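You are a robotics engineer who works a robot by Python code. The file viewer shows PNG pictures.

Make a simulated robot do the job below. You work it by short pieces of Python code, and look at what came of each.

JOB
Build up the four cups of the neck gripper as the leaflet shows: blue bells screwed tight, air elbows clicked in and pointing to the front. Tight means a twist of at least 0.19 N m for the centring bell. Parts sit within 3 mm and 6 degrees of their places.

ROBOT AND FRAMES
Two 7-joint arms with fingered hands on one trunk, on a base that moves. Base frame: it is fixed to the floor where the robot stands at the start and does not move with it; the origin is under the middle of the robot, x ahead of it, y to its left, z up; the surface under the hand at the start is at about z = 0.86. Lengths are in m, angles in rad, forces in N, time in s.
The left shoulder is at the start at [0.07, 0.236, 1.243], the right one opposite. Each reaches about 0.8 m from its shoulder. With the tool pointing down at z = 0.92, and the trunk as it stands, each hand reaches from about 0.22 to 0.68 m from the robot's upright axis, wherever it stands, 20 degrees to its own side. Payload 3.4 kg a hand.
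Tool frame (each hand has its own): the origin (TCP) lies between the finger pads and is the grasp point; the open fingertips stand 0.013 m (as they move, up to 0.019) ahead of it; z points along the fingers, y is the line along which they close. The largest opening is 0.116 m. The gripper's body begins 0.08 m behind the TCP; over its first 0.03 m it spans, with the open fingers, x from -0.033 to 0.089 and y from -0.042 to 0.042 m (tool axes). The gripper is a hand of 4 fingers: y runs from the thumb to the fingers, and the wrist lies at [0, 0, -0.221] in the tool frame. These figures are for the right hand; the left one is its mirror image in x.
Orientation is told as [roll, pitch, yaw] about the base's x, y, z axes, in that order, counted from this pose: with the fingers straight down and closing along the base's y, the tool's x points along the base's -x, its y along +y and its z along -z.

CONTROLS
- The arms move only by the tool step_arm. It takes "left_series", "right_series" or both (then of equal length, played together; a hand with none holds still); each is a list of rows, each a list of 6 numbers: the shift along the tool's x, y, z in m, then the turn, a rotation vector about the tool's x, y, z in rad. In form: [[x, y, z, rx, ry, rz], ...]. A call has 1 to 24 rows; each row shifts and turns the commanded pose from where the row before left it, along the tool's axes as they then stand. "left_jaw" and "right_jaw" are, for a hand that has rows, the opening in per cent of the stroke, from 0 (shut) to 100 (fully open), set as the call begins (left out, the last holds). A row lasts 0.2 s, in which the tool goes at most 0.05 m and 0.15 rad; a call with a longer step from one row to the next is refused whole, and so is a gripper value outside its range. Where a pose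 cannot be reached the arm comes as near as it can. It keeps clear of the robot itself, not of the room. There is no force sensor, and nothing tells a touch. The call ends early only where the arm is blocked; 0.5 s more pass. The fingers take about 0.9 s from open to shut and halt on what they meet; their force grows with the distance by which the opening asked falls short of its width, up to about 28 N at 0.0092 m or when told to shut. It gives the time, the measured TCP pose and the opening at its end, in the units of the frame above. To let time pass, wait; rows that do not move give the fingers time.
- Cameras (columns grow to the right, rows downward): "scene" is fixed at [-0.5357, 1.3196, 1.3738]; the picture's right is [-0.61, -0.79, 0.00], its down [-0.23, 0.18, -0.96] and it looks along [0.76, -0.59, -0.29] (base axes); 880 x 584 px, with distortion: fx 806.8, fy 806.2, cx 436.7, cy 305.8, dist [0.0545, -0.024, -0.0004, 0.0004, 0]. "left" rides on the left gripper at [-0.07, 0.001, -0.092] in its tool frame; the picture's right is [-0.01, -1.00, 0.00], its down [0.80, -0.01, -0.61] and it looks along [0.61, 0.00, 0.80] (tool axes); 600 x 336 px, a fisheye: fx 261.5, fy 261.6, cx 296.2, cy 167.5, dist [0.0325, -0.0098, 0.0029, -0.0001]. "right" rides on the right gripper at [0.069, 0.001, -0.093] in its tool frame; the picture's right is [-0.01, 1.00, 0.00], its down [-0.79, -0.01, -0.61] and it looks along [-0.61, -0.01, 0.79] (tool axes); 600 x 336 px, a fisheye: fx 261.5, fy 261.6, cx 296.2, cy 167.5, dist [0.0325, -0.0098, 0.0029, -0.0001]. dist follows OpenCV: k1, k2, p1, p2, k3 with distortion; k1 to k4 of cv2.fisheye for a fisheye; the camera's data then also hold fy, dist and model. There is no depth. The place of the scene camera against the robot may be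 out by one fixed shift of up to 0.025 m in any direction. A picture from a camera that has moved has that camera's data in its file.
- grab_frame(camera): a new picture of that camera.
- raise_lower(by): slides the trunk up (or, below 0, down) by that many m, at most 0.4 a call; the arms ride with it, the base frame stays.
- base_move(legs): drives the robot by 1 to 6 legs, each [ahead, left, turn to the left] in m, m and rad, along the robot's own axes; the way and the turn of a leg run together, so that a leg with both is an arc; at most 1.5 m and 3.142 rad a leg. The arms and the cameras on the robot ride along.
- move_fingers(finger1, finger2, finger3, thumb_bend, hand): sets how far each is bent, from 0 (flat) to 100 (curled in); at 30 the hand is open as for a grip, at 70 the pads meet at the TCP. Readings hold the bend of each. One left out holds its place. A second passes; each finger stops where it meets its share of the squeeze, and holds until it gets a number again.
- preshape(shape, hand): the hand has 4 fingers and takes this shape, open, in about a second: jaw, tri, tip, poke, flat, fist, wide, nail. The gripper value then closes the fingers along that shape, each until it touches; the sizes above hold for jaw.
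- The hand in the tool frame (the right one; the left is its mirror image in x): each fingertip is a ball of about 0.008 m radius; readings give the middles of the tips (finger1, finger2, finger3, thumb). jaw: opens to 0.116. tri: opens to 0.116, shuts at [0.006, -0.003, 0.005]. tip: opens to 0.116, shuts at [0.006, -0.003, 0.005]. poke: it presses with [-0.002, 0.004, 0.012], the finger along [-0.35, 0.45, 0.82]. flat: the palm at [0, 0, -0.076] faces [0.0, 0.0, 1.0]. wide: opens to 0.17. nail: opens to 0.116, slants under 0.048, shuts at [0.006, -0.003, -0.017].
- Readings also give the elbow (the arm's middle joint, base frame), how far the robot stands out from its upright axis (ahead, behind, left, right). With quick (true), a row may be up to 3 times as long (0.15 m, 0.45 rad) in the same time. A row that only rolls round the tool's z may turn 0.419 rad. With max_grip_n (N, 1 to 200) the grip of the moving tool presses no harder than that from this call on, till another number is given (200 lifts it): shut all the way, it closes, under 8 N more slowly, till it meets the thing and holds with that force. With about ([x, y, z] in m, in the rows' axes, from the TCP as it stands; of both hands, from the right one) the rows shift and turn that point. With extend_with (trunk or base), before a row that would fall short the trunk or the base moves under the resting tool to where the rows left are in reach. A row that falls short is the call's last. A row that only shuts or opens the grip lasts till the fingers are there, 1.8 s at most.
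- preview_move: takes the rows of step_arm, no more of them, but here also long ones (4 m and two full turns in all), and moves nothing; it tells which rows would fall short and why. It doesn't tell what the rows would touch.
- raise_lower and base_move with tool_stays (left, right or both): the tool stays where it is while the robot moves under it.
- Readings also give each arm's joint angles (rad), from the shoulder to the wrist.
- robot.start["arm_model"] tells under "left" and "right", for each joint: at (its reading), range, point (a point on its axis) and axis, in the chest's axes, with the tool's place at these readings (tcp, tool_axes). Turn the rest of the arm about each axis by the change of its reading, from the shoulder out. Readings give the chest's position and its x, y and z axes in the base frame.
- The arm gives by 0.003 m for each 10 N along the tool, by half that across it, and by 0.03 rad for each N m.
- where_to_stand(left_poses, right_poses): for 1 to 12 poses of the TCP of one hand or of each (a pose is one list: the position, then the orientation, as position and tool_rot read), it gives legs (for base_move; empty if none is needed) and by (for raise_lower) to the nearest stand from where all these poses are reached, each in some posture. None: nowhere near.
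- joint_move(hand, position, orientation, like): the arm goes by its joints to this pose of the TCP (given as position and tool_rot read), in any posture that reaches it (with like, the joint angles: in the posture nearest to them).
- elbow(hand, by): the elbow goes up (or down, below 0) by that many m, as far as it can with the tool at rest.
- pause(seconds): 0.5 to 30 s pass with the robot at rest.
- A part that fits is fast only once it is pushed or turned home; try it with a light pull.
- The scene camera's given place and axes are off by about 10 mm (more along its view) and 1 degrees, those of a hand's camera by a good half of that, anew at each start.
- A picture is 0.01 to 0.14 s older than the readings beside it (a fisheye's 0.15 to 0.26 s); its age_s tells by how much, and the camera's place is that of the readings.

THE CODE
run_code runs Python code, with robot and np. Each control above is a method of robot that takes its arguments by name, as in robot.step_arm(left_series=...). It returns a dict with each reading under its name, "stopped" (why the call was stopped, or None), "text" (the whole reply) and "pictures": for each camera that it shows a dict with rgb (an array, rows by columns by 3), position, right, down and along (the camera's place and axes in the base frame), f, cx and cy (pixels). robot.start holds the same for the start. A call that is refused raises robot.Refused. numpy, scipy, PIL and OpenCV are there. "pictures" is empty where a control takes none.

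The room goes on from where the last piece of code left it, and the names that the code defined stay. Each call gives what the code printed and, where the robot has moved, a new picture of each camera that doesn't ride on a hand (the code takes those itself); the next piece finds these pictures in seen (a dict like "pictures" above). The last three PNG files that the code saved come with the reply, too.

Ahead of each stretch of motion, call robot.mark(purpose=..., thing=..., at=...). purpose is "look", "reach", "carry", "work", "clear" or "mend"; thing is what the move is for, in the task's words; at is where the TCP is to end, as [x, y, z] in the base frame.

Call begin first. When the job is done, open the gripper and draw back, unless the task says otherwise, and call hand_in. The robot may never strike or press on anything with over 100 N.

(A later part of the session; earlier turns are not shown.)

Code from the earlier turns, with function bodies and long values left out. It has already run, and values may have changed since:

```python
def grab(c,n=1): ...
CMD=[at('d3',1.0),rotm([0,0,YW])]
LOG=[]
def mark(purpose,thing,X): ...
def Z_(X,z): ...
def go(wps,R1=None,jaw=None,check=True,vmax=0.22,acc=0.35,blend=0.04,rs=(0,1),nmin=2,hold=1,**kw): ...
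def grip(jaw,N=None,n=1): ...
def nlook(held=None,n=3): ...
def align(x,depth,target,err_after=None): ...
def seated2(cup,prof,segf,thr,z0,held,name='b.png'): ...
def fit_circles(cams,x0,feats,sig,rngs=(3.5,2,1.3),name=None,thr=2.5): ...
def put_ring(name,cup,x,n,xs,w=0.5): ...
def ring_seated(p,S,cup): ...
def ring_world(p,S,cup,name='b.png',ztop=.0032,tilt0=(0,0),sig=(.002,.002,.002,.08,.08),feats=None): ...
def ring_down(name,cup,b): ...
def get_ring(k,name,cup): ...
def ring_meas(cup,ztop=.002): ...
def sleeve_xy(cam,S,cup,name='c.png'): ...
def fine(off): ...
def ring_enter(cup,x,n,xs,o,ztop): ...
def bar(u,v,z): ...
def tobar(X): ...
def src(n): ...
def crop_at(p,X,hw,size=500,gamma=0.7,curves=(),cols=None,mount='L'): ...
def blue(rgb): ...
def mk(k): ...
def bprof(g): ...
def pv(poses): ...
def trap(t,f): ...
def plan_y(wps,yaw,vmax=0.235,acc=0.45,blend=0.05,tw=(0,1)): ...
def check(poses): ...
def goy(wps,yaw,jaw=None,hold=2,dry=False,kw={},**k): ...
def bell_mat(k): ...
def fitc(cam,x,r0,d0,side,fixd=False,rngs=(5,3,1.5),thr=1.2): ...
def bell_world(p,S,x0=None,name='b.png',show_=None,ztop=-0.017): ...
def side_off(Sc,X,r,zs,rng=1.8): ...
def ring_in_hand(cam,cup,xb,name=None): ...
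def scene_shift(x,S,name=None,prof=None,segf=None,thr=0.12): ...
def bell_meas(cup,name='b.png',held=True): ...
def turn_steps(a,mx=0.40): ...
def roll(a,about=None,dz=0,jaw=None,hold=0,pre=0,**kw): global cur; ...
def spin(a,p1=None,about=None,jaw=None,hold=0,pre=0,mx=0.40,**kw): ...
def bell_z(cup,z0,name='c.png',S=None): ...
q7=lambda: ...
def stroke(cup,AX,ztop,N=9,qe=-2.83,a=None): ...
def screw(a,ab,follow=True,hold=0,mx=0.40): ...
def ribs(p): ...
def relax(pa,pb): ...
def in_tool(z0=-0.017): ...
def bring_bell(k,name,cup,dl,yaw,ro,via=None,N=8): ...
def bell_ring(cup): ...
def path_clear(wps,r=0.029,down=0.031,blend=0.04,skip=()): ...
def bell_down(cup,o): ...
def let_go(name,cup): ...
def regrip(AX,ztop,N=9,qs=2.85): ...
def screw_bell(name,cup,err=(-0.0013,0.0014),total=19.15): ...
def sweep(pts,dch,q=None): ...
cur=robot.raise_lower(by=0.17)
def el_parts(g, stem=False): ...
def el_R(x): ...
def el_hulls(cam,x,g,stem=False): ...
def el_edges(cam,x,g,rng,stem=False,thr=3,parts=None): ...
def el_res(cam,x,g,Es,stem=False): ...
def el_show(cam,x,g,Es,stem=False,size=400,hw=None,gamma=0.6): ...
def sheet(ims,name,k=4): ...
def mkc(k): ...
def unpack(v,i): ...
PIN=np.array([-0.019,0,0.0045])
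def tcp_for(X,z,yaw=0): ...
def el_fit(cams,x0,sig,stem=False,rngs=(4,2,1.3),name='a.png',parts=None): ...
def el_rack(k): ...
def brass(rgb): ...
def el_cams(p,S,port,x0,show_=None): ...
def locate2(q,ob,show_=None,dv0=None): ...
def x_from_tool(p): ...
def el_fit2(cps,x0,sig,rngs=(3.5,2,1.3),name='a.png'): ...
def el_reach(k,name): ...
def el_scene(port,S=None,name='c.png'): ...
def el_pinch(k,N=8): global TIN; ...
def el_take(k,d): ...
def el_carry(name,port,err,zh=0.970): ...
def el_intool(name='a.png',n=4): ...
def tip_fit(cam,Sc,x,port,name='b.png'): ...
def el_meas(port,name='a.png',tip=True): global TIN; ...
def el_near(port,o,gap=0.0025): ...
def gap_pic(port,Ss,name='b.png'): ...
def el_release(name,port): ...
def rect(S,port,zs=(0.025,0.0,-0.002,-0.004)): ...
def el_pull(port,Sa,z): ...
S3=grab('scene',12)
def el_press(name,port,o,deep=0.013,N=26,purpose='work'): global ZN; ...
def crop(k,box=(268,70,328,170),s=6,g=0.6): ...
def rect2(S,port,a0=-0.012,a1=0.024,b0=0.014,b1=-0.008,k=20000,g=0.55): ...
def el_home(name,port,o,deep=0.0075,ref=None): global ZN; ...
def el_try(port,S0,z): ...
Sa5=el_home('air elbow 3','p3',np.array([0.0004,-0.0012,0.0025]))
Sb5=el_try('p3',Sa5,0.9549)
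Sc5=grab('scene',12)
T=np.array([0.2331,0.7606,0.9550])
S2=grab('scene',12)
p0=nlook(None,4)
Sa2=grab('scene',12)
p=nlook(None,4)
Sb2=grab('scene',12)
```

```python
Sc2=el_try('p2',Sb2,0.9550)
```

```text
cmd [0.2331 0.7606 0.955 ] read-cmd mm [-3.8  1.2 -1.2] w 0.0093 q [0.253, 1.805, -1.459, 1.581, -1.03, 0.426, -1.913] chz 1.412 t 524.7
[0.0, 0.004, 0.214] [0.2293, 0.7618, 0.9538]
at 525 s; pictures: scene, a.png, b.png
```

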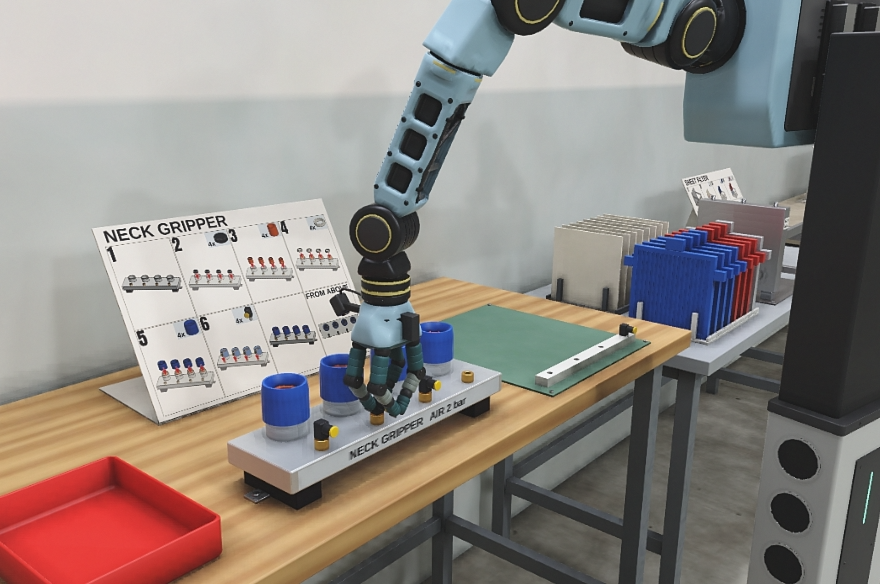

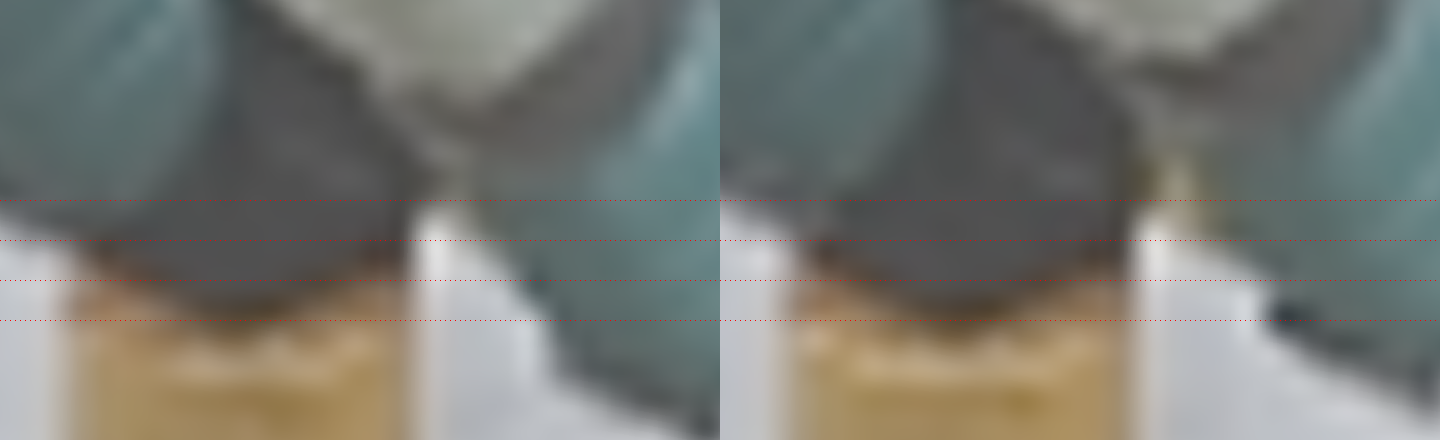

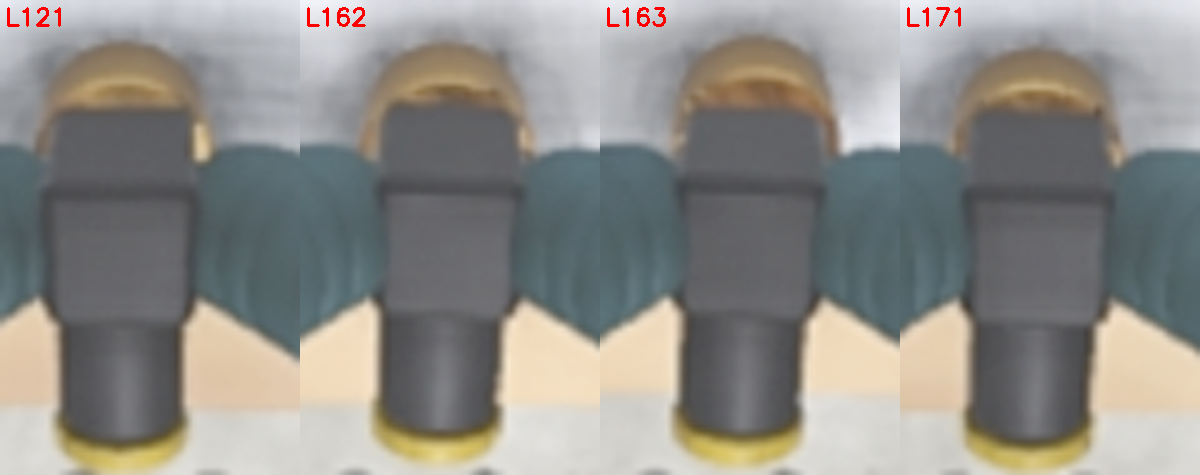

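```python
el_release('air elbow 2','p2'); print(cur['left_position'],cur['left_tool_rot'])
p=nlook(None,6); Sd2=grab('scene',12); sheet([rect2(Sc2,'p2'),rect2(Sd2,'p2'),rect2(Sc5,'p2'),rect2(S2,'p2')],'a.png',2); sheet([crop(k,(268,60,328,155),5) for k in ['L122','L167','L135','L168',p['name']]],'b.png',5)
```

```text
cmd [0.2331 0.7606 0.955 ] read-cmd mm [-3.6 -0.8  1.3] w 0.0288 q [0.255, 1.81, -1.461, 1.587, -1.025, 0.428, -1.918] chz 1.4126 t 525.9
  tips [[-0.0193, 0.0232, 0.005], [0.0186, 0.023, 0.0044], [0.0194, -0.0224, 0.0057], [-0.0192, -0.0209, 0.0044]] [60.0, 61.0, 61.0, 60.0]
[0.2295, 0.7598, 0.9563] [0.0, 0.002, 0.214]
at 526 s; pictures: scene, a.png, b.png
```

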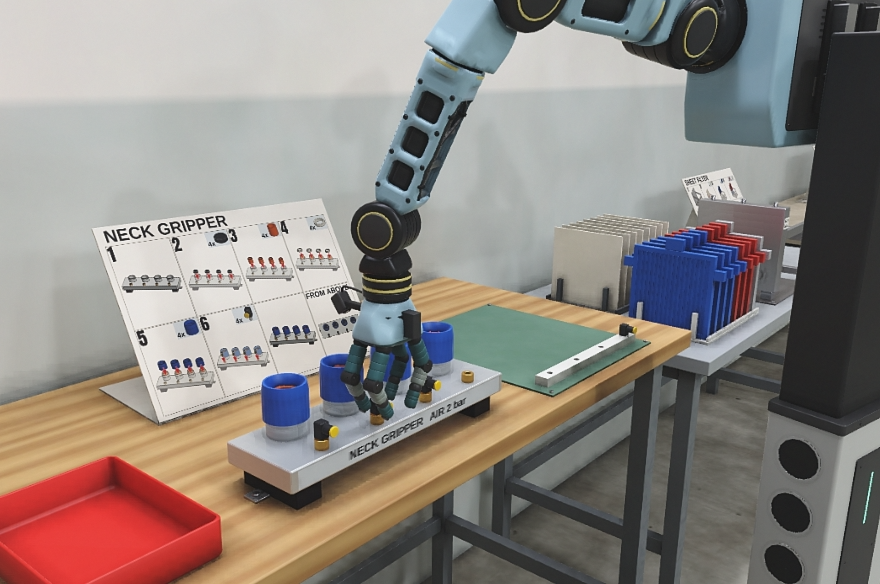

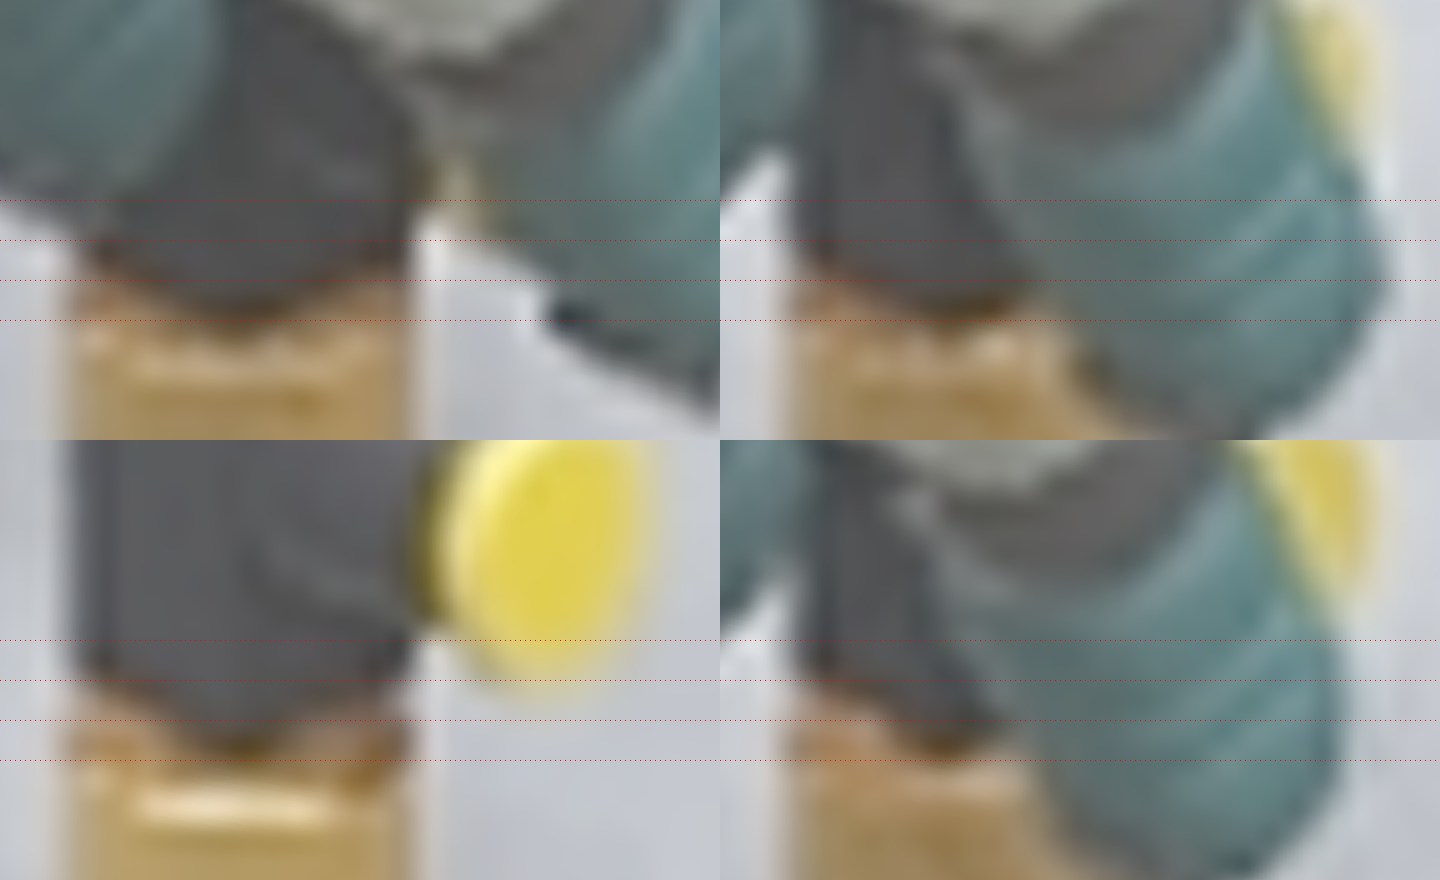

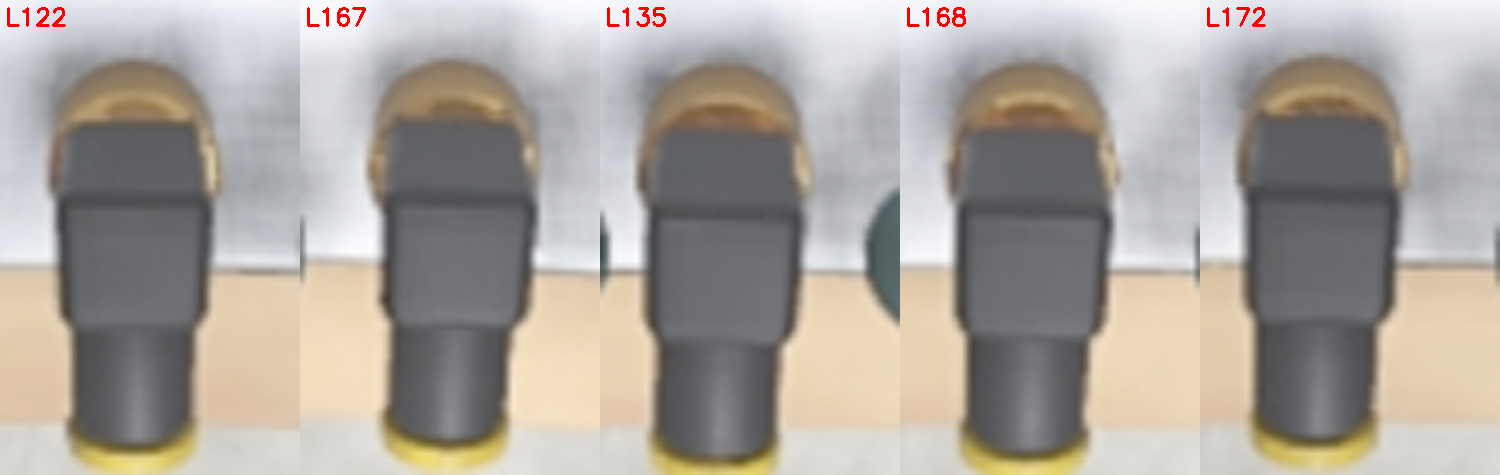

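```python
d,x,i=el_reach('e4','air elbow 4')
S=grab('scene',12)
for k in ['p1','p3','p2']: el_scene(k,S)
sheet([rect(S,'p1'),rect(S,'p2'),rect(S,'p3')],'b.png',3)
```

```text
rows 20
cmd [0.348  0.1289 0.927 ] read-cmd mm [-3.  -1.9  1.4] w 0.0296 q [0.595, 0.229, -1.48, 1.681, -2.529, 1.525, 0.072] chz 1.4111 t 530.8
L173 e4 seen-model [0.8 0.2 0.2] seen-pinch [  1.4   2.1 -21.5] yaw -0.1 ([144], 0.2)
   scene p1 top-port [ 0.1  0.1 21.7] rot [ 0.3  0.5 -0.8] ([81], 0.09)
   scene p3 top-port [-0.  -0.  21.6] rot [-0.1  0.5 -1.1] ([74], 0.07)
   scene p2 top-port [ 0.1  0.1 21.6] rot [ 0.2  0.8 -2.9] ([80], 0.09)
at 531 s; pictures: scene, a.png, c.png, b.png
```

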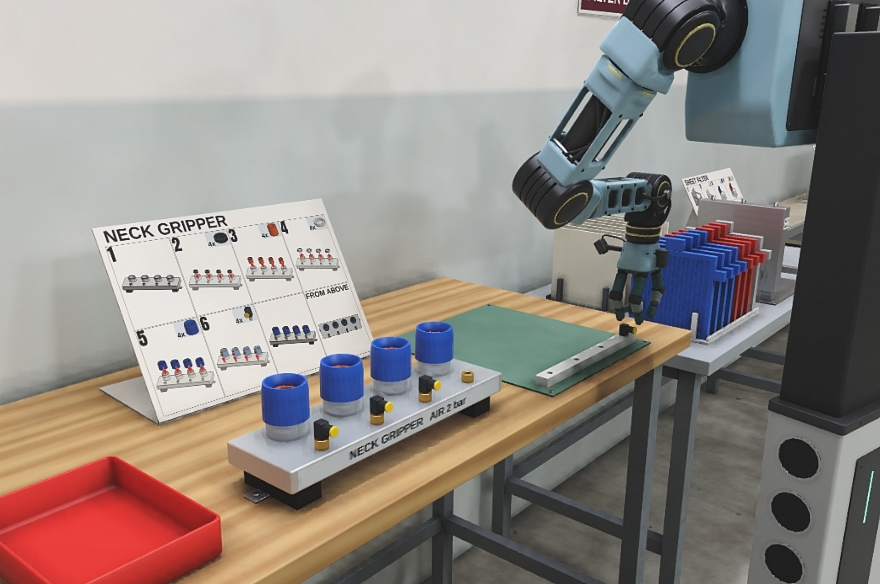

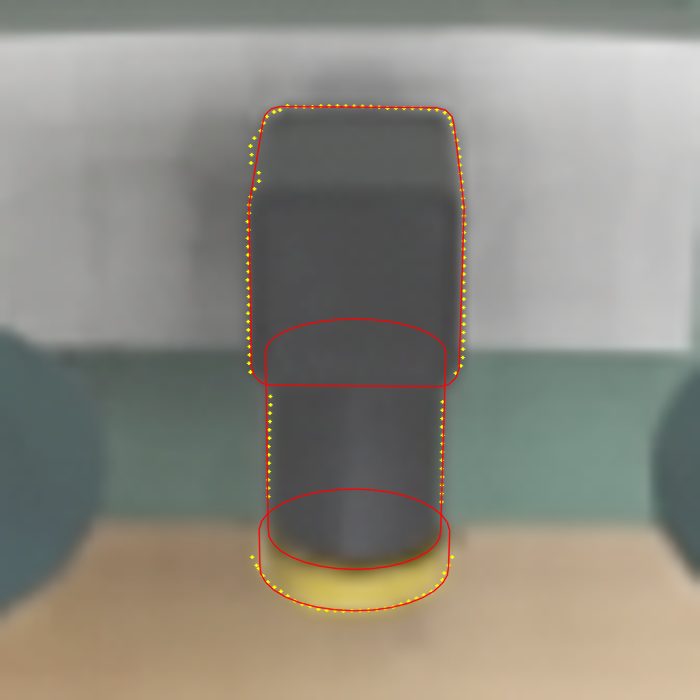

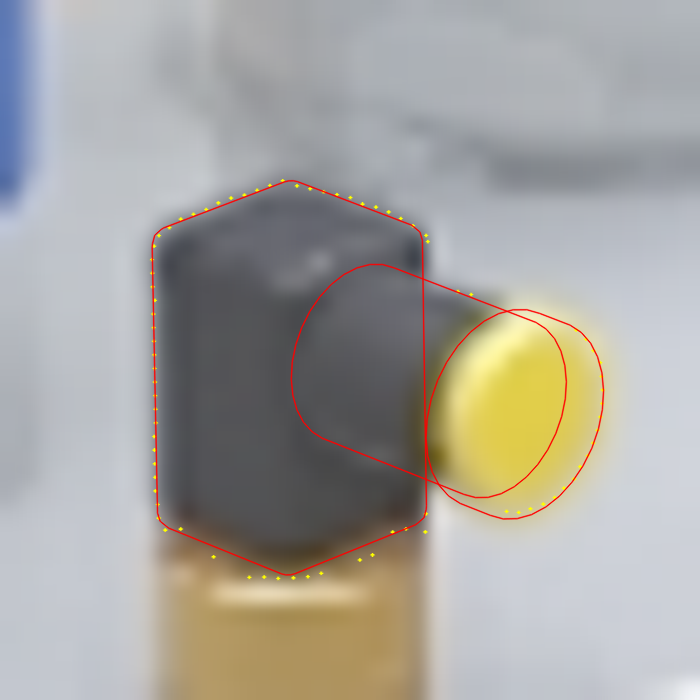

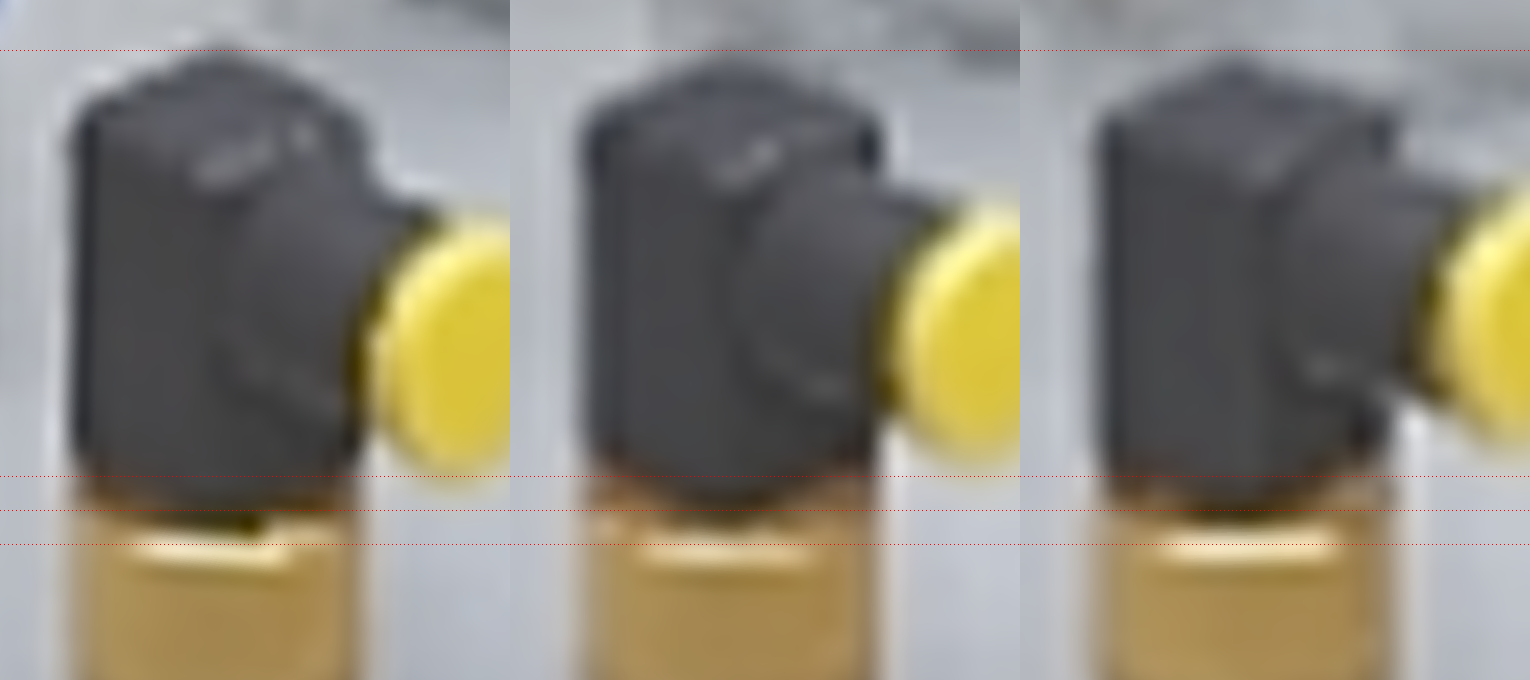

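```python
print(cur['left_elbow']); 
for c,R,r in LOG:
    if abs(c[2]-0.927)<1e-6 and r['clock']>400: print(c,r['left_joint angles'],r['left_elbow'])
tgt=CMD[0]+[d[0]*0.7,d[1]*0.8,0]; tgt[2]=0.8995
go([Z_(tgt,CMD[0][2]-0.012),tgt],acc=0.15,blend=0.01,hold=1,jaw=24)
x,o=el_intool('a.png')
```

```text
[0.2853, 0.4284, 1.189]
[0.2935 0.3774 0.927 ] [0.073, 1.103, -1.052, 2.229, -2.581, 1.262, -0.236] [0.1557, 0.625, 1.2682]
[0.3112 0.2949 0.927 ] [0.164, 0.777, -1.117, 2.124, -2.67, 1.475, -0.19] [0.1772, 0.5662, 1.2065]
[0.3289 0.2128 0.927 ] [0.374, 0.51, -1.3, 1.948, -2.646, 1.555, -0.061] [0.2265, 0.4999, 1.1817]
[0.348  0.1289 0.927 ] [0.595, 0.229, -1.48, 1.681, -2.529, 1.525, 0.072] [0.2853, 0.4284, 1.189]
cmd [0.3489 0.1305 0.8995] read-cmd mm [-1.6 -0.3  2.4] w 0.0287 q [0.576, 0.22, -1.501, 1.597, -2.546, 1.447, 0.049] chz 1.4111 t 532.1
L174 top-pinch in tool [ 0.4 -2.  -4. ] rot deg [ 0.2 -0.1  0.2] ([166], 0.2)
at 532 s; pictures: scene, a.png
```

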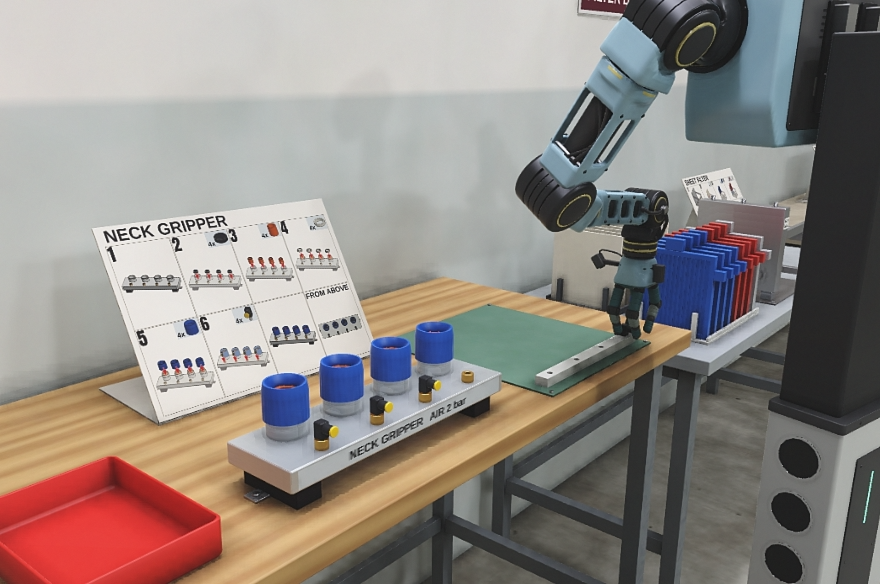

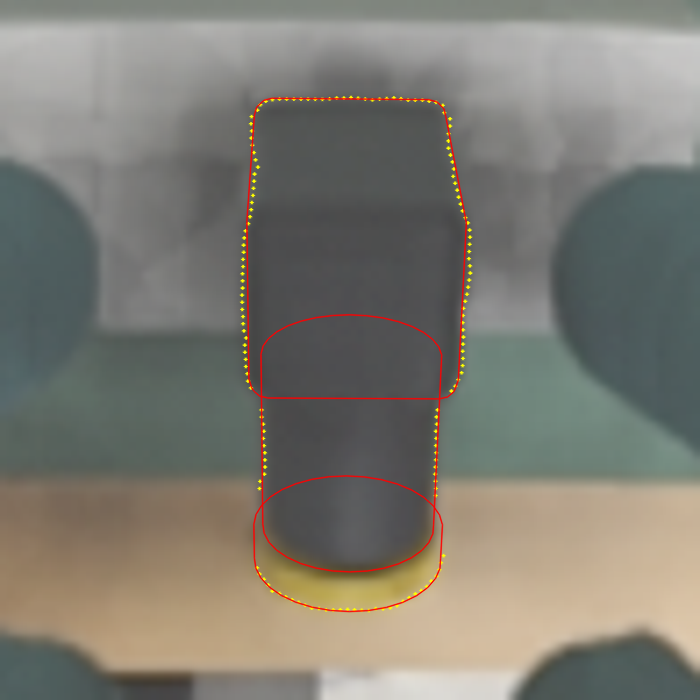

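```python
grip(0,8); x,o=el_intool(); TIN=PIN+o*[1,0.8,1]
```

```text
cmd [0.3489 0.1305 0.8995] read-cmd mm [-1.6 -0.1  2.3] w 0.0081 q [0.576, 0.22, -1.501, 1.597, -2.548, 1.447, 0.049] chz 1.4111 t 533.6
  tips [[-0.0188, 0.0135, 0.0051], [0.0198, 0.0097, 0.0053], [0.0182, -0.0058, 0.0055], [-0.0189, -0.0159, 0.0052]] [66.0, 70.0, 71.0, 65.0]
L175 top-pinch in tool [ 0.7 -1.1 -5.5] rot deg [-0.6 -0.   1.2] ([118], 0.21)
at 534 s; pictures: scene, a.png
```

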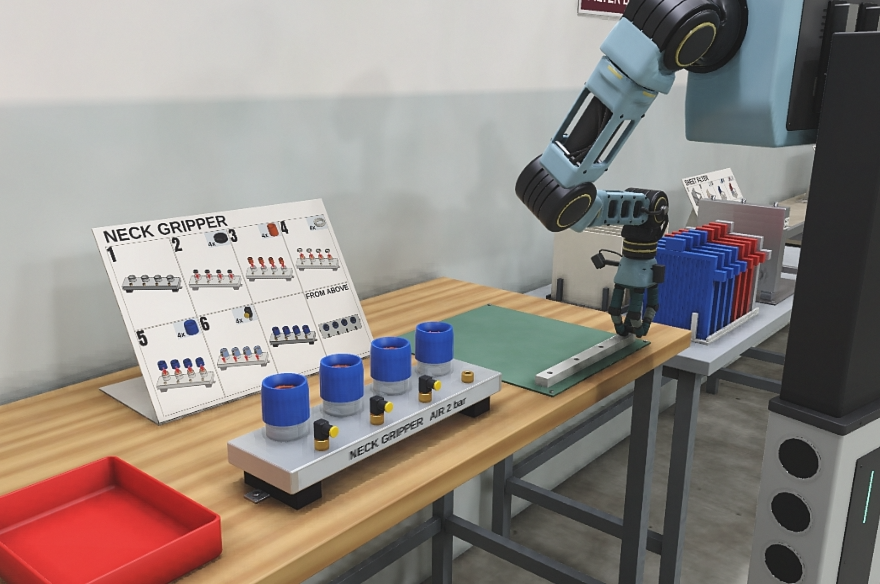

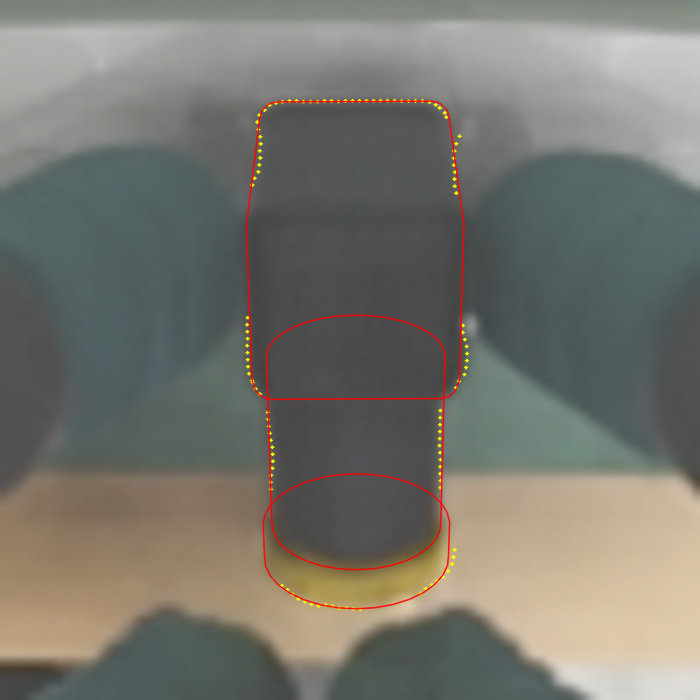

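```python
o,x=el_carry('air elbow 4','p4',(-0.004,-0.0007),0.9725); print(o*1e3)
```

```text
rows 18
cmd [0.2728 0.5774 0.9725] read-cmd mm [-3.4  2.1  1.3] w 0.0074 q [0.387, 1.806, -1.414, 2.183, -2.101, 0.639, -0.684] chz 1.4129 t 538.2
[[-0.0188, 0.0109, 0.0038], [0.0191, 0.0071, 0.0039], [0.0189, -0.004, 0.0039], [-0.0187, -0.014, 0.004]]
L176 tool-cmd [-3.4  2.1  1.1] (37, 0.09) top-pinch [ 0.6 -1.5 -5.5] rot [ 0.3 -0.   0.9] ([84], 0.19) body tip-port [0.9 2.4 8.3] top z 0.9746
   stem tip-port [0.91 1.47 8.51] 17 32
[0.9055 1.4703 8.5134]
at 538 s; pictures: scene, c.png, b.png
```

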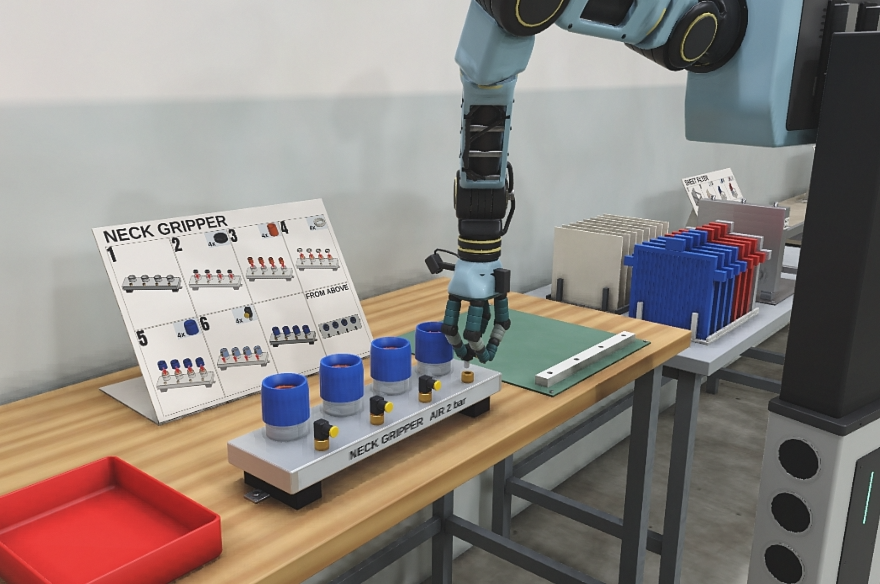

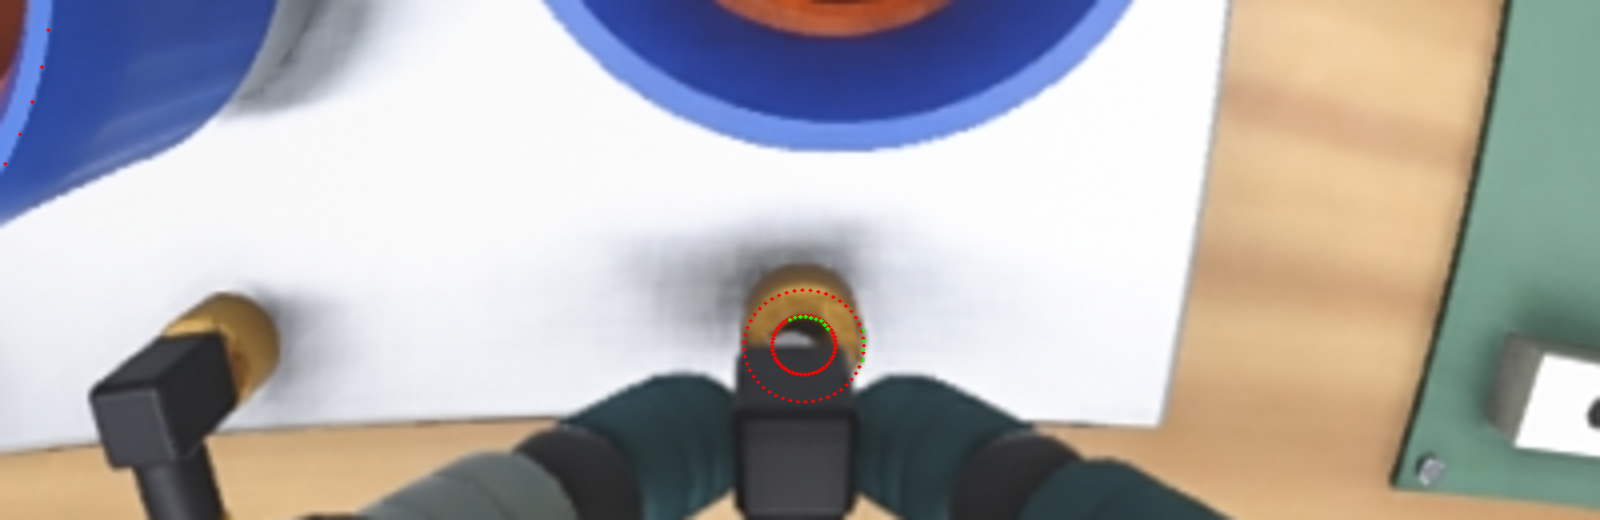

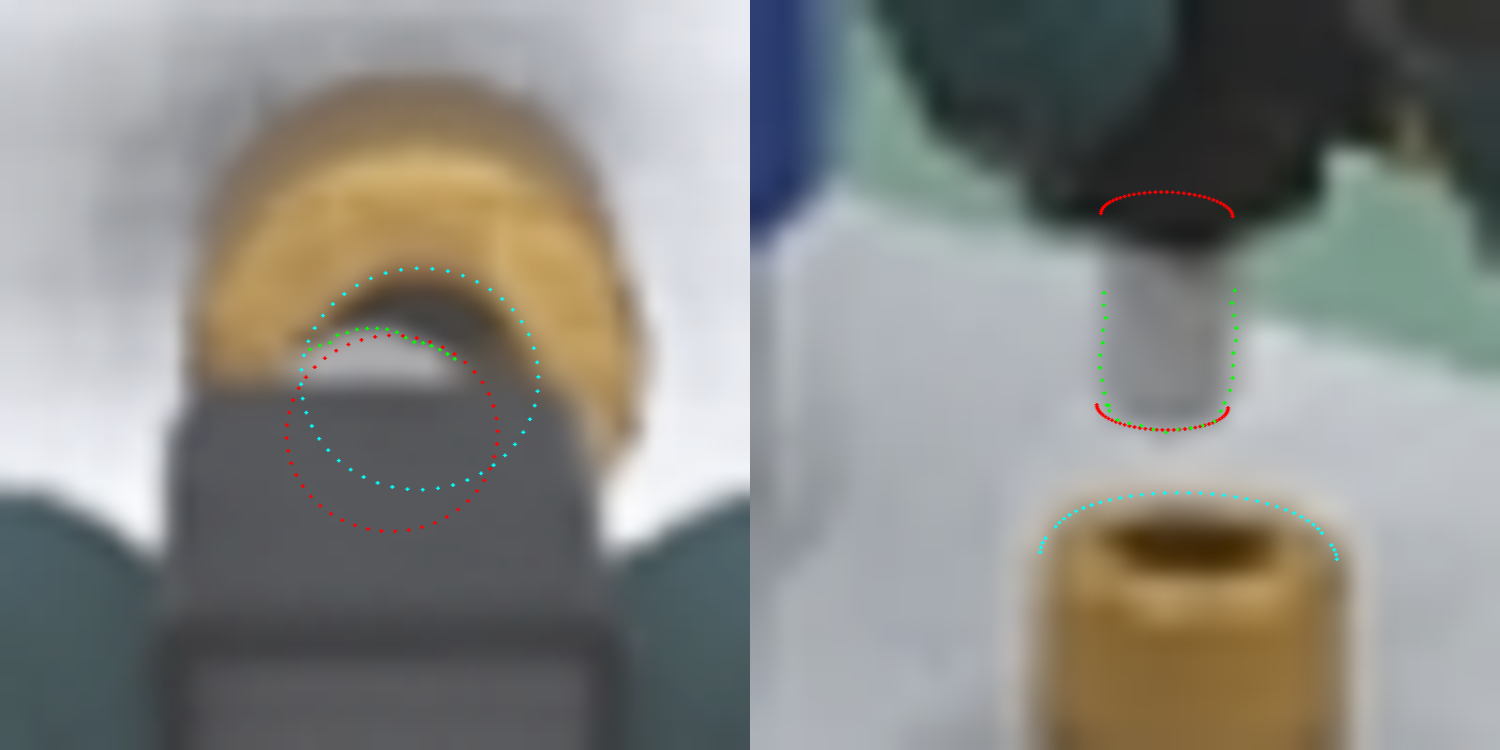

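```python
T0=TIN.copy()
o,x=el_near('p4',np.array([0.0008,0.0019,0.0084]),0.0024); print(o*1e3,cur['left_tool_rot'])
```

```text
cmd [0.272  0.5755 0.9665] read-cmd mm [-3.1 -0.3  1.3] w 0.0074 q [0.384, 1.785, -1.419, 2.178, -2.129, 0.641, -0.66] chz 1.4129 t 539.5
L177 tool-cmd [-3.3 -0.2  1.5] (9, 0.03) top-pinch [ 0.4 -1.6 -5.7] rot [ 0.1 -0.   0.4] ([87], 0.2) body tip-port [ 0.3 -2.   2.8] top z 0.9691
   stem tip-port [-0.07 -2.11  2.53] 15 17
[-0.0715 -2.1067  2.5302] [0.0, 0.002, 0.216]
at 540 s; pictures: scene, c.png, a.png, b.png
```

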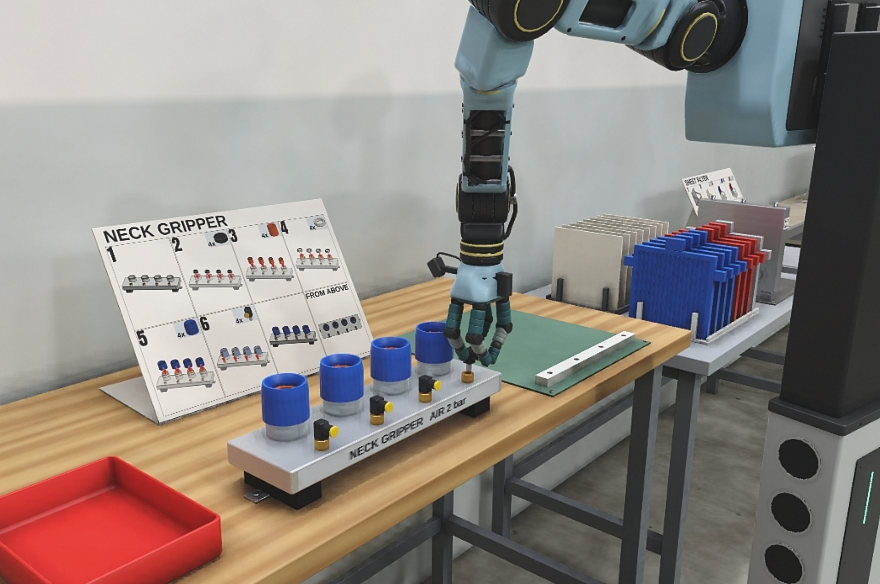

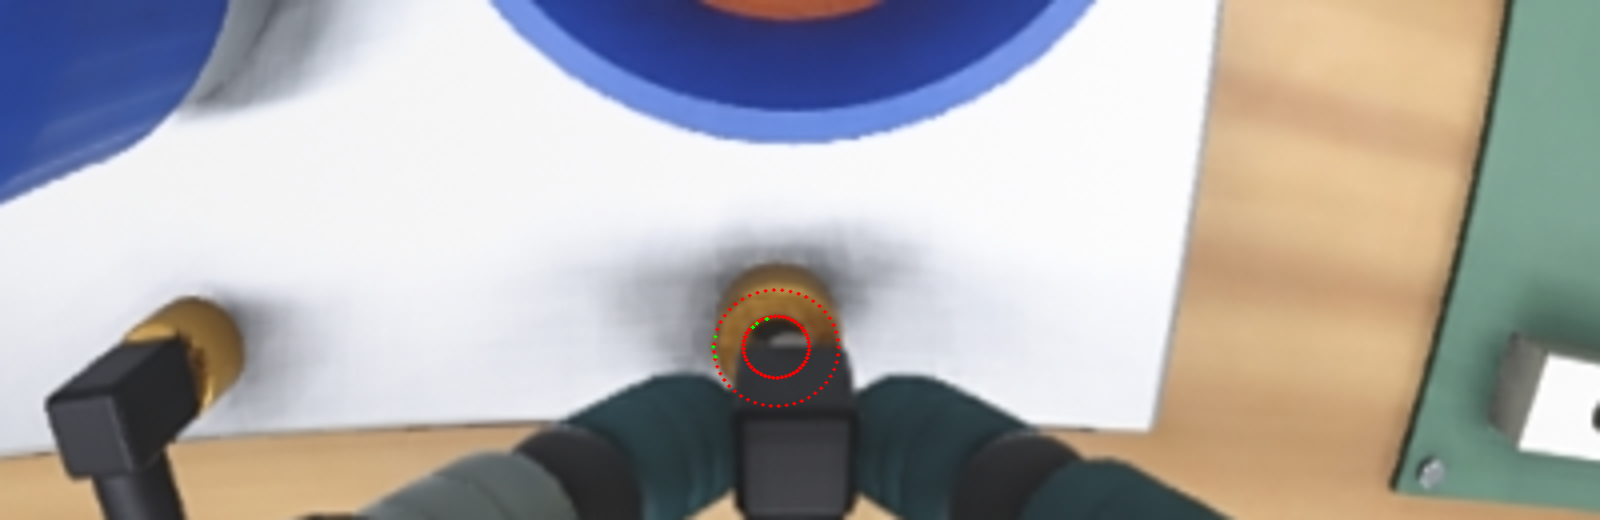

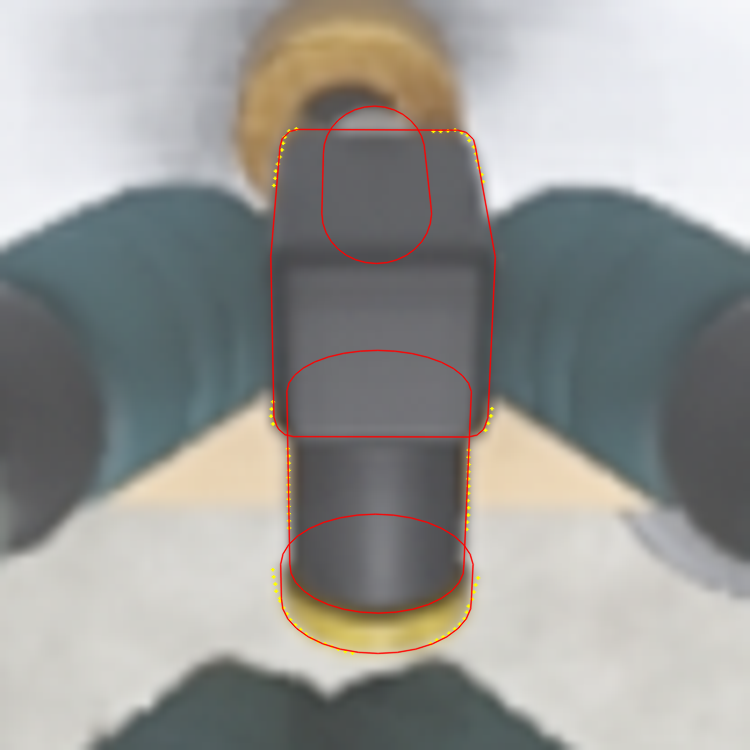

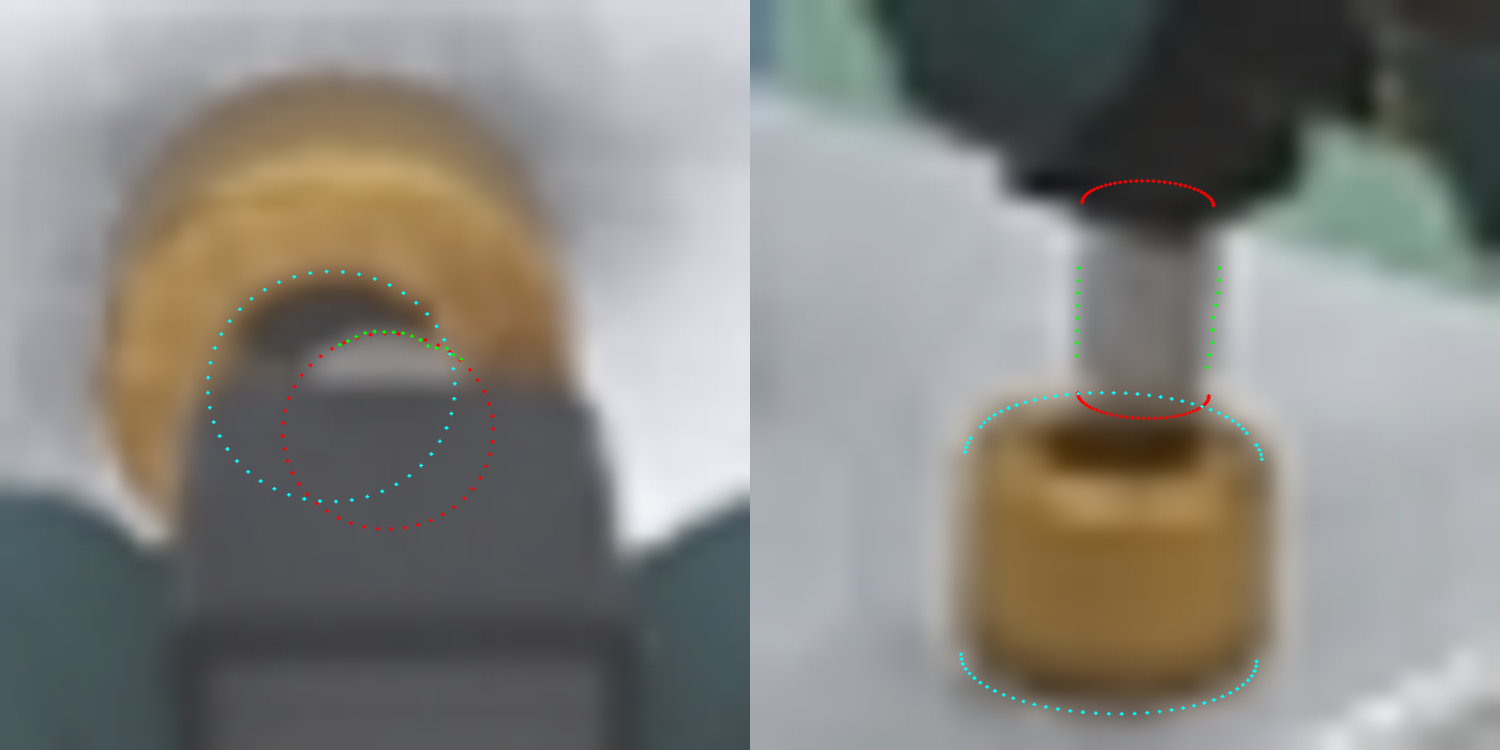

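```python
o,x=el_near('p4',np.array([0.0001,-0.0018,0.0026]),0.0021); print(o*1e3,cur['left_tool_rot'])
```

```text
cmd [0.2719 0.5773 0.966 ] read-cmd mm [-1.8 -0.5  1.9] w 0.0073 q [0.382, 1.787, -1.417, 2.173, -2.119, 0.637, -0.67] chz 1.4129 t 540.6
L178 tool-cmd [-2.8 -1.3  2. ] (16, 0.09) top-pinch [ 0.5 -1.6 -5.6] rot [-0.  -0.   0.3] ([85], 0.19) body tip-port [ 0.7 -1.4  2.7] top z 0.9690
   stem tip-port [ 0.78 -0.9   3.83] 15 17
[ 0.7779 -0.9036  3.8277] [0.0, 0.002, 0.216]
at 541 s; pictures: scene, c.png, a.png, b.png
```

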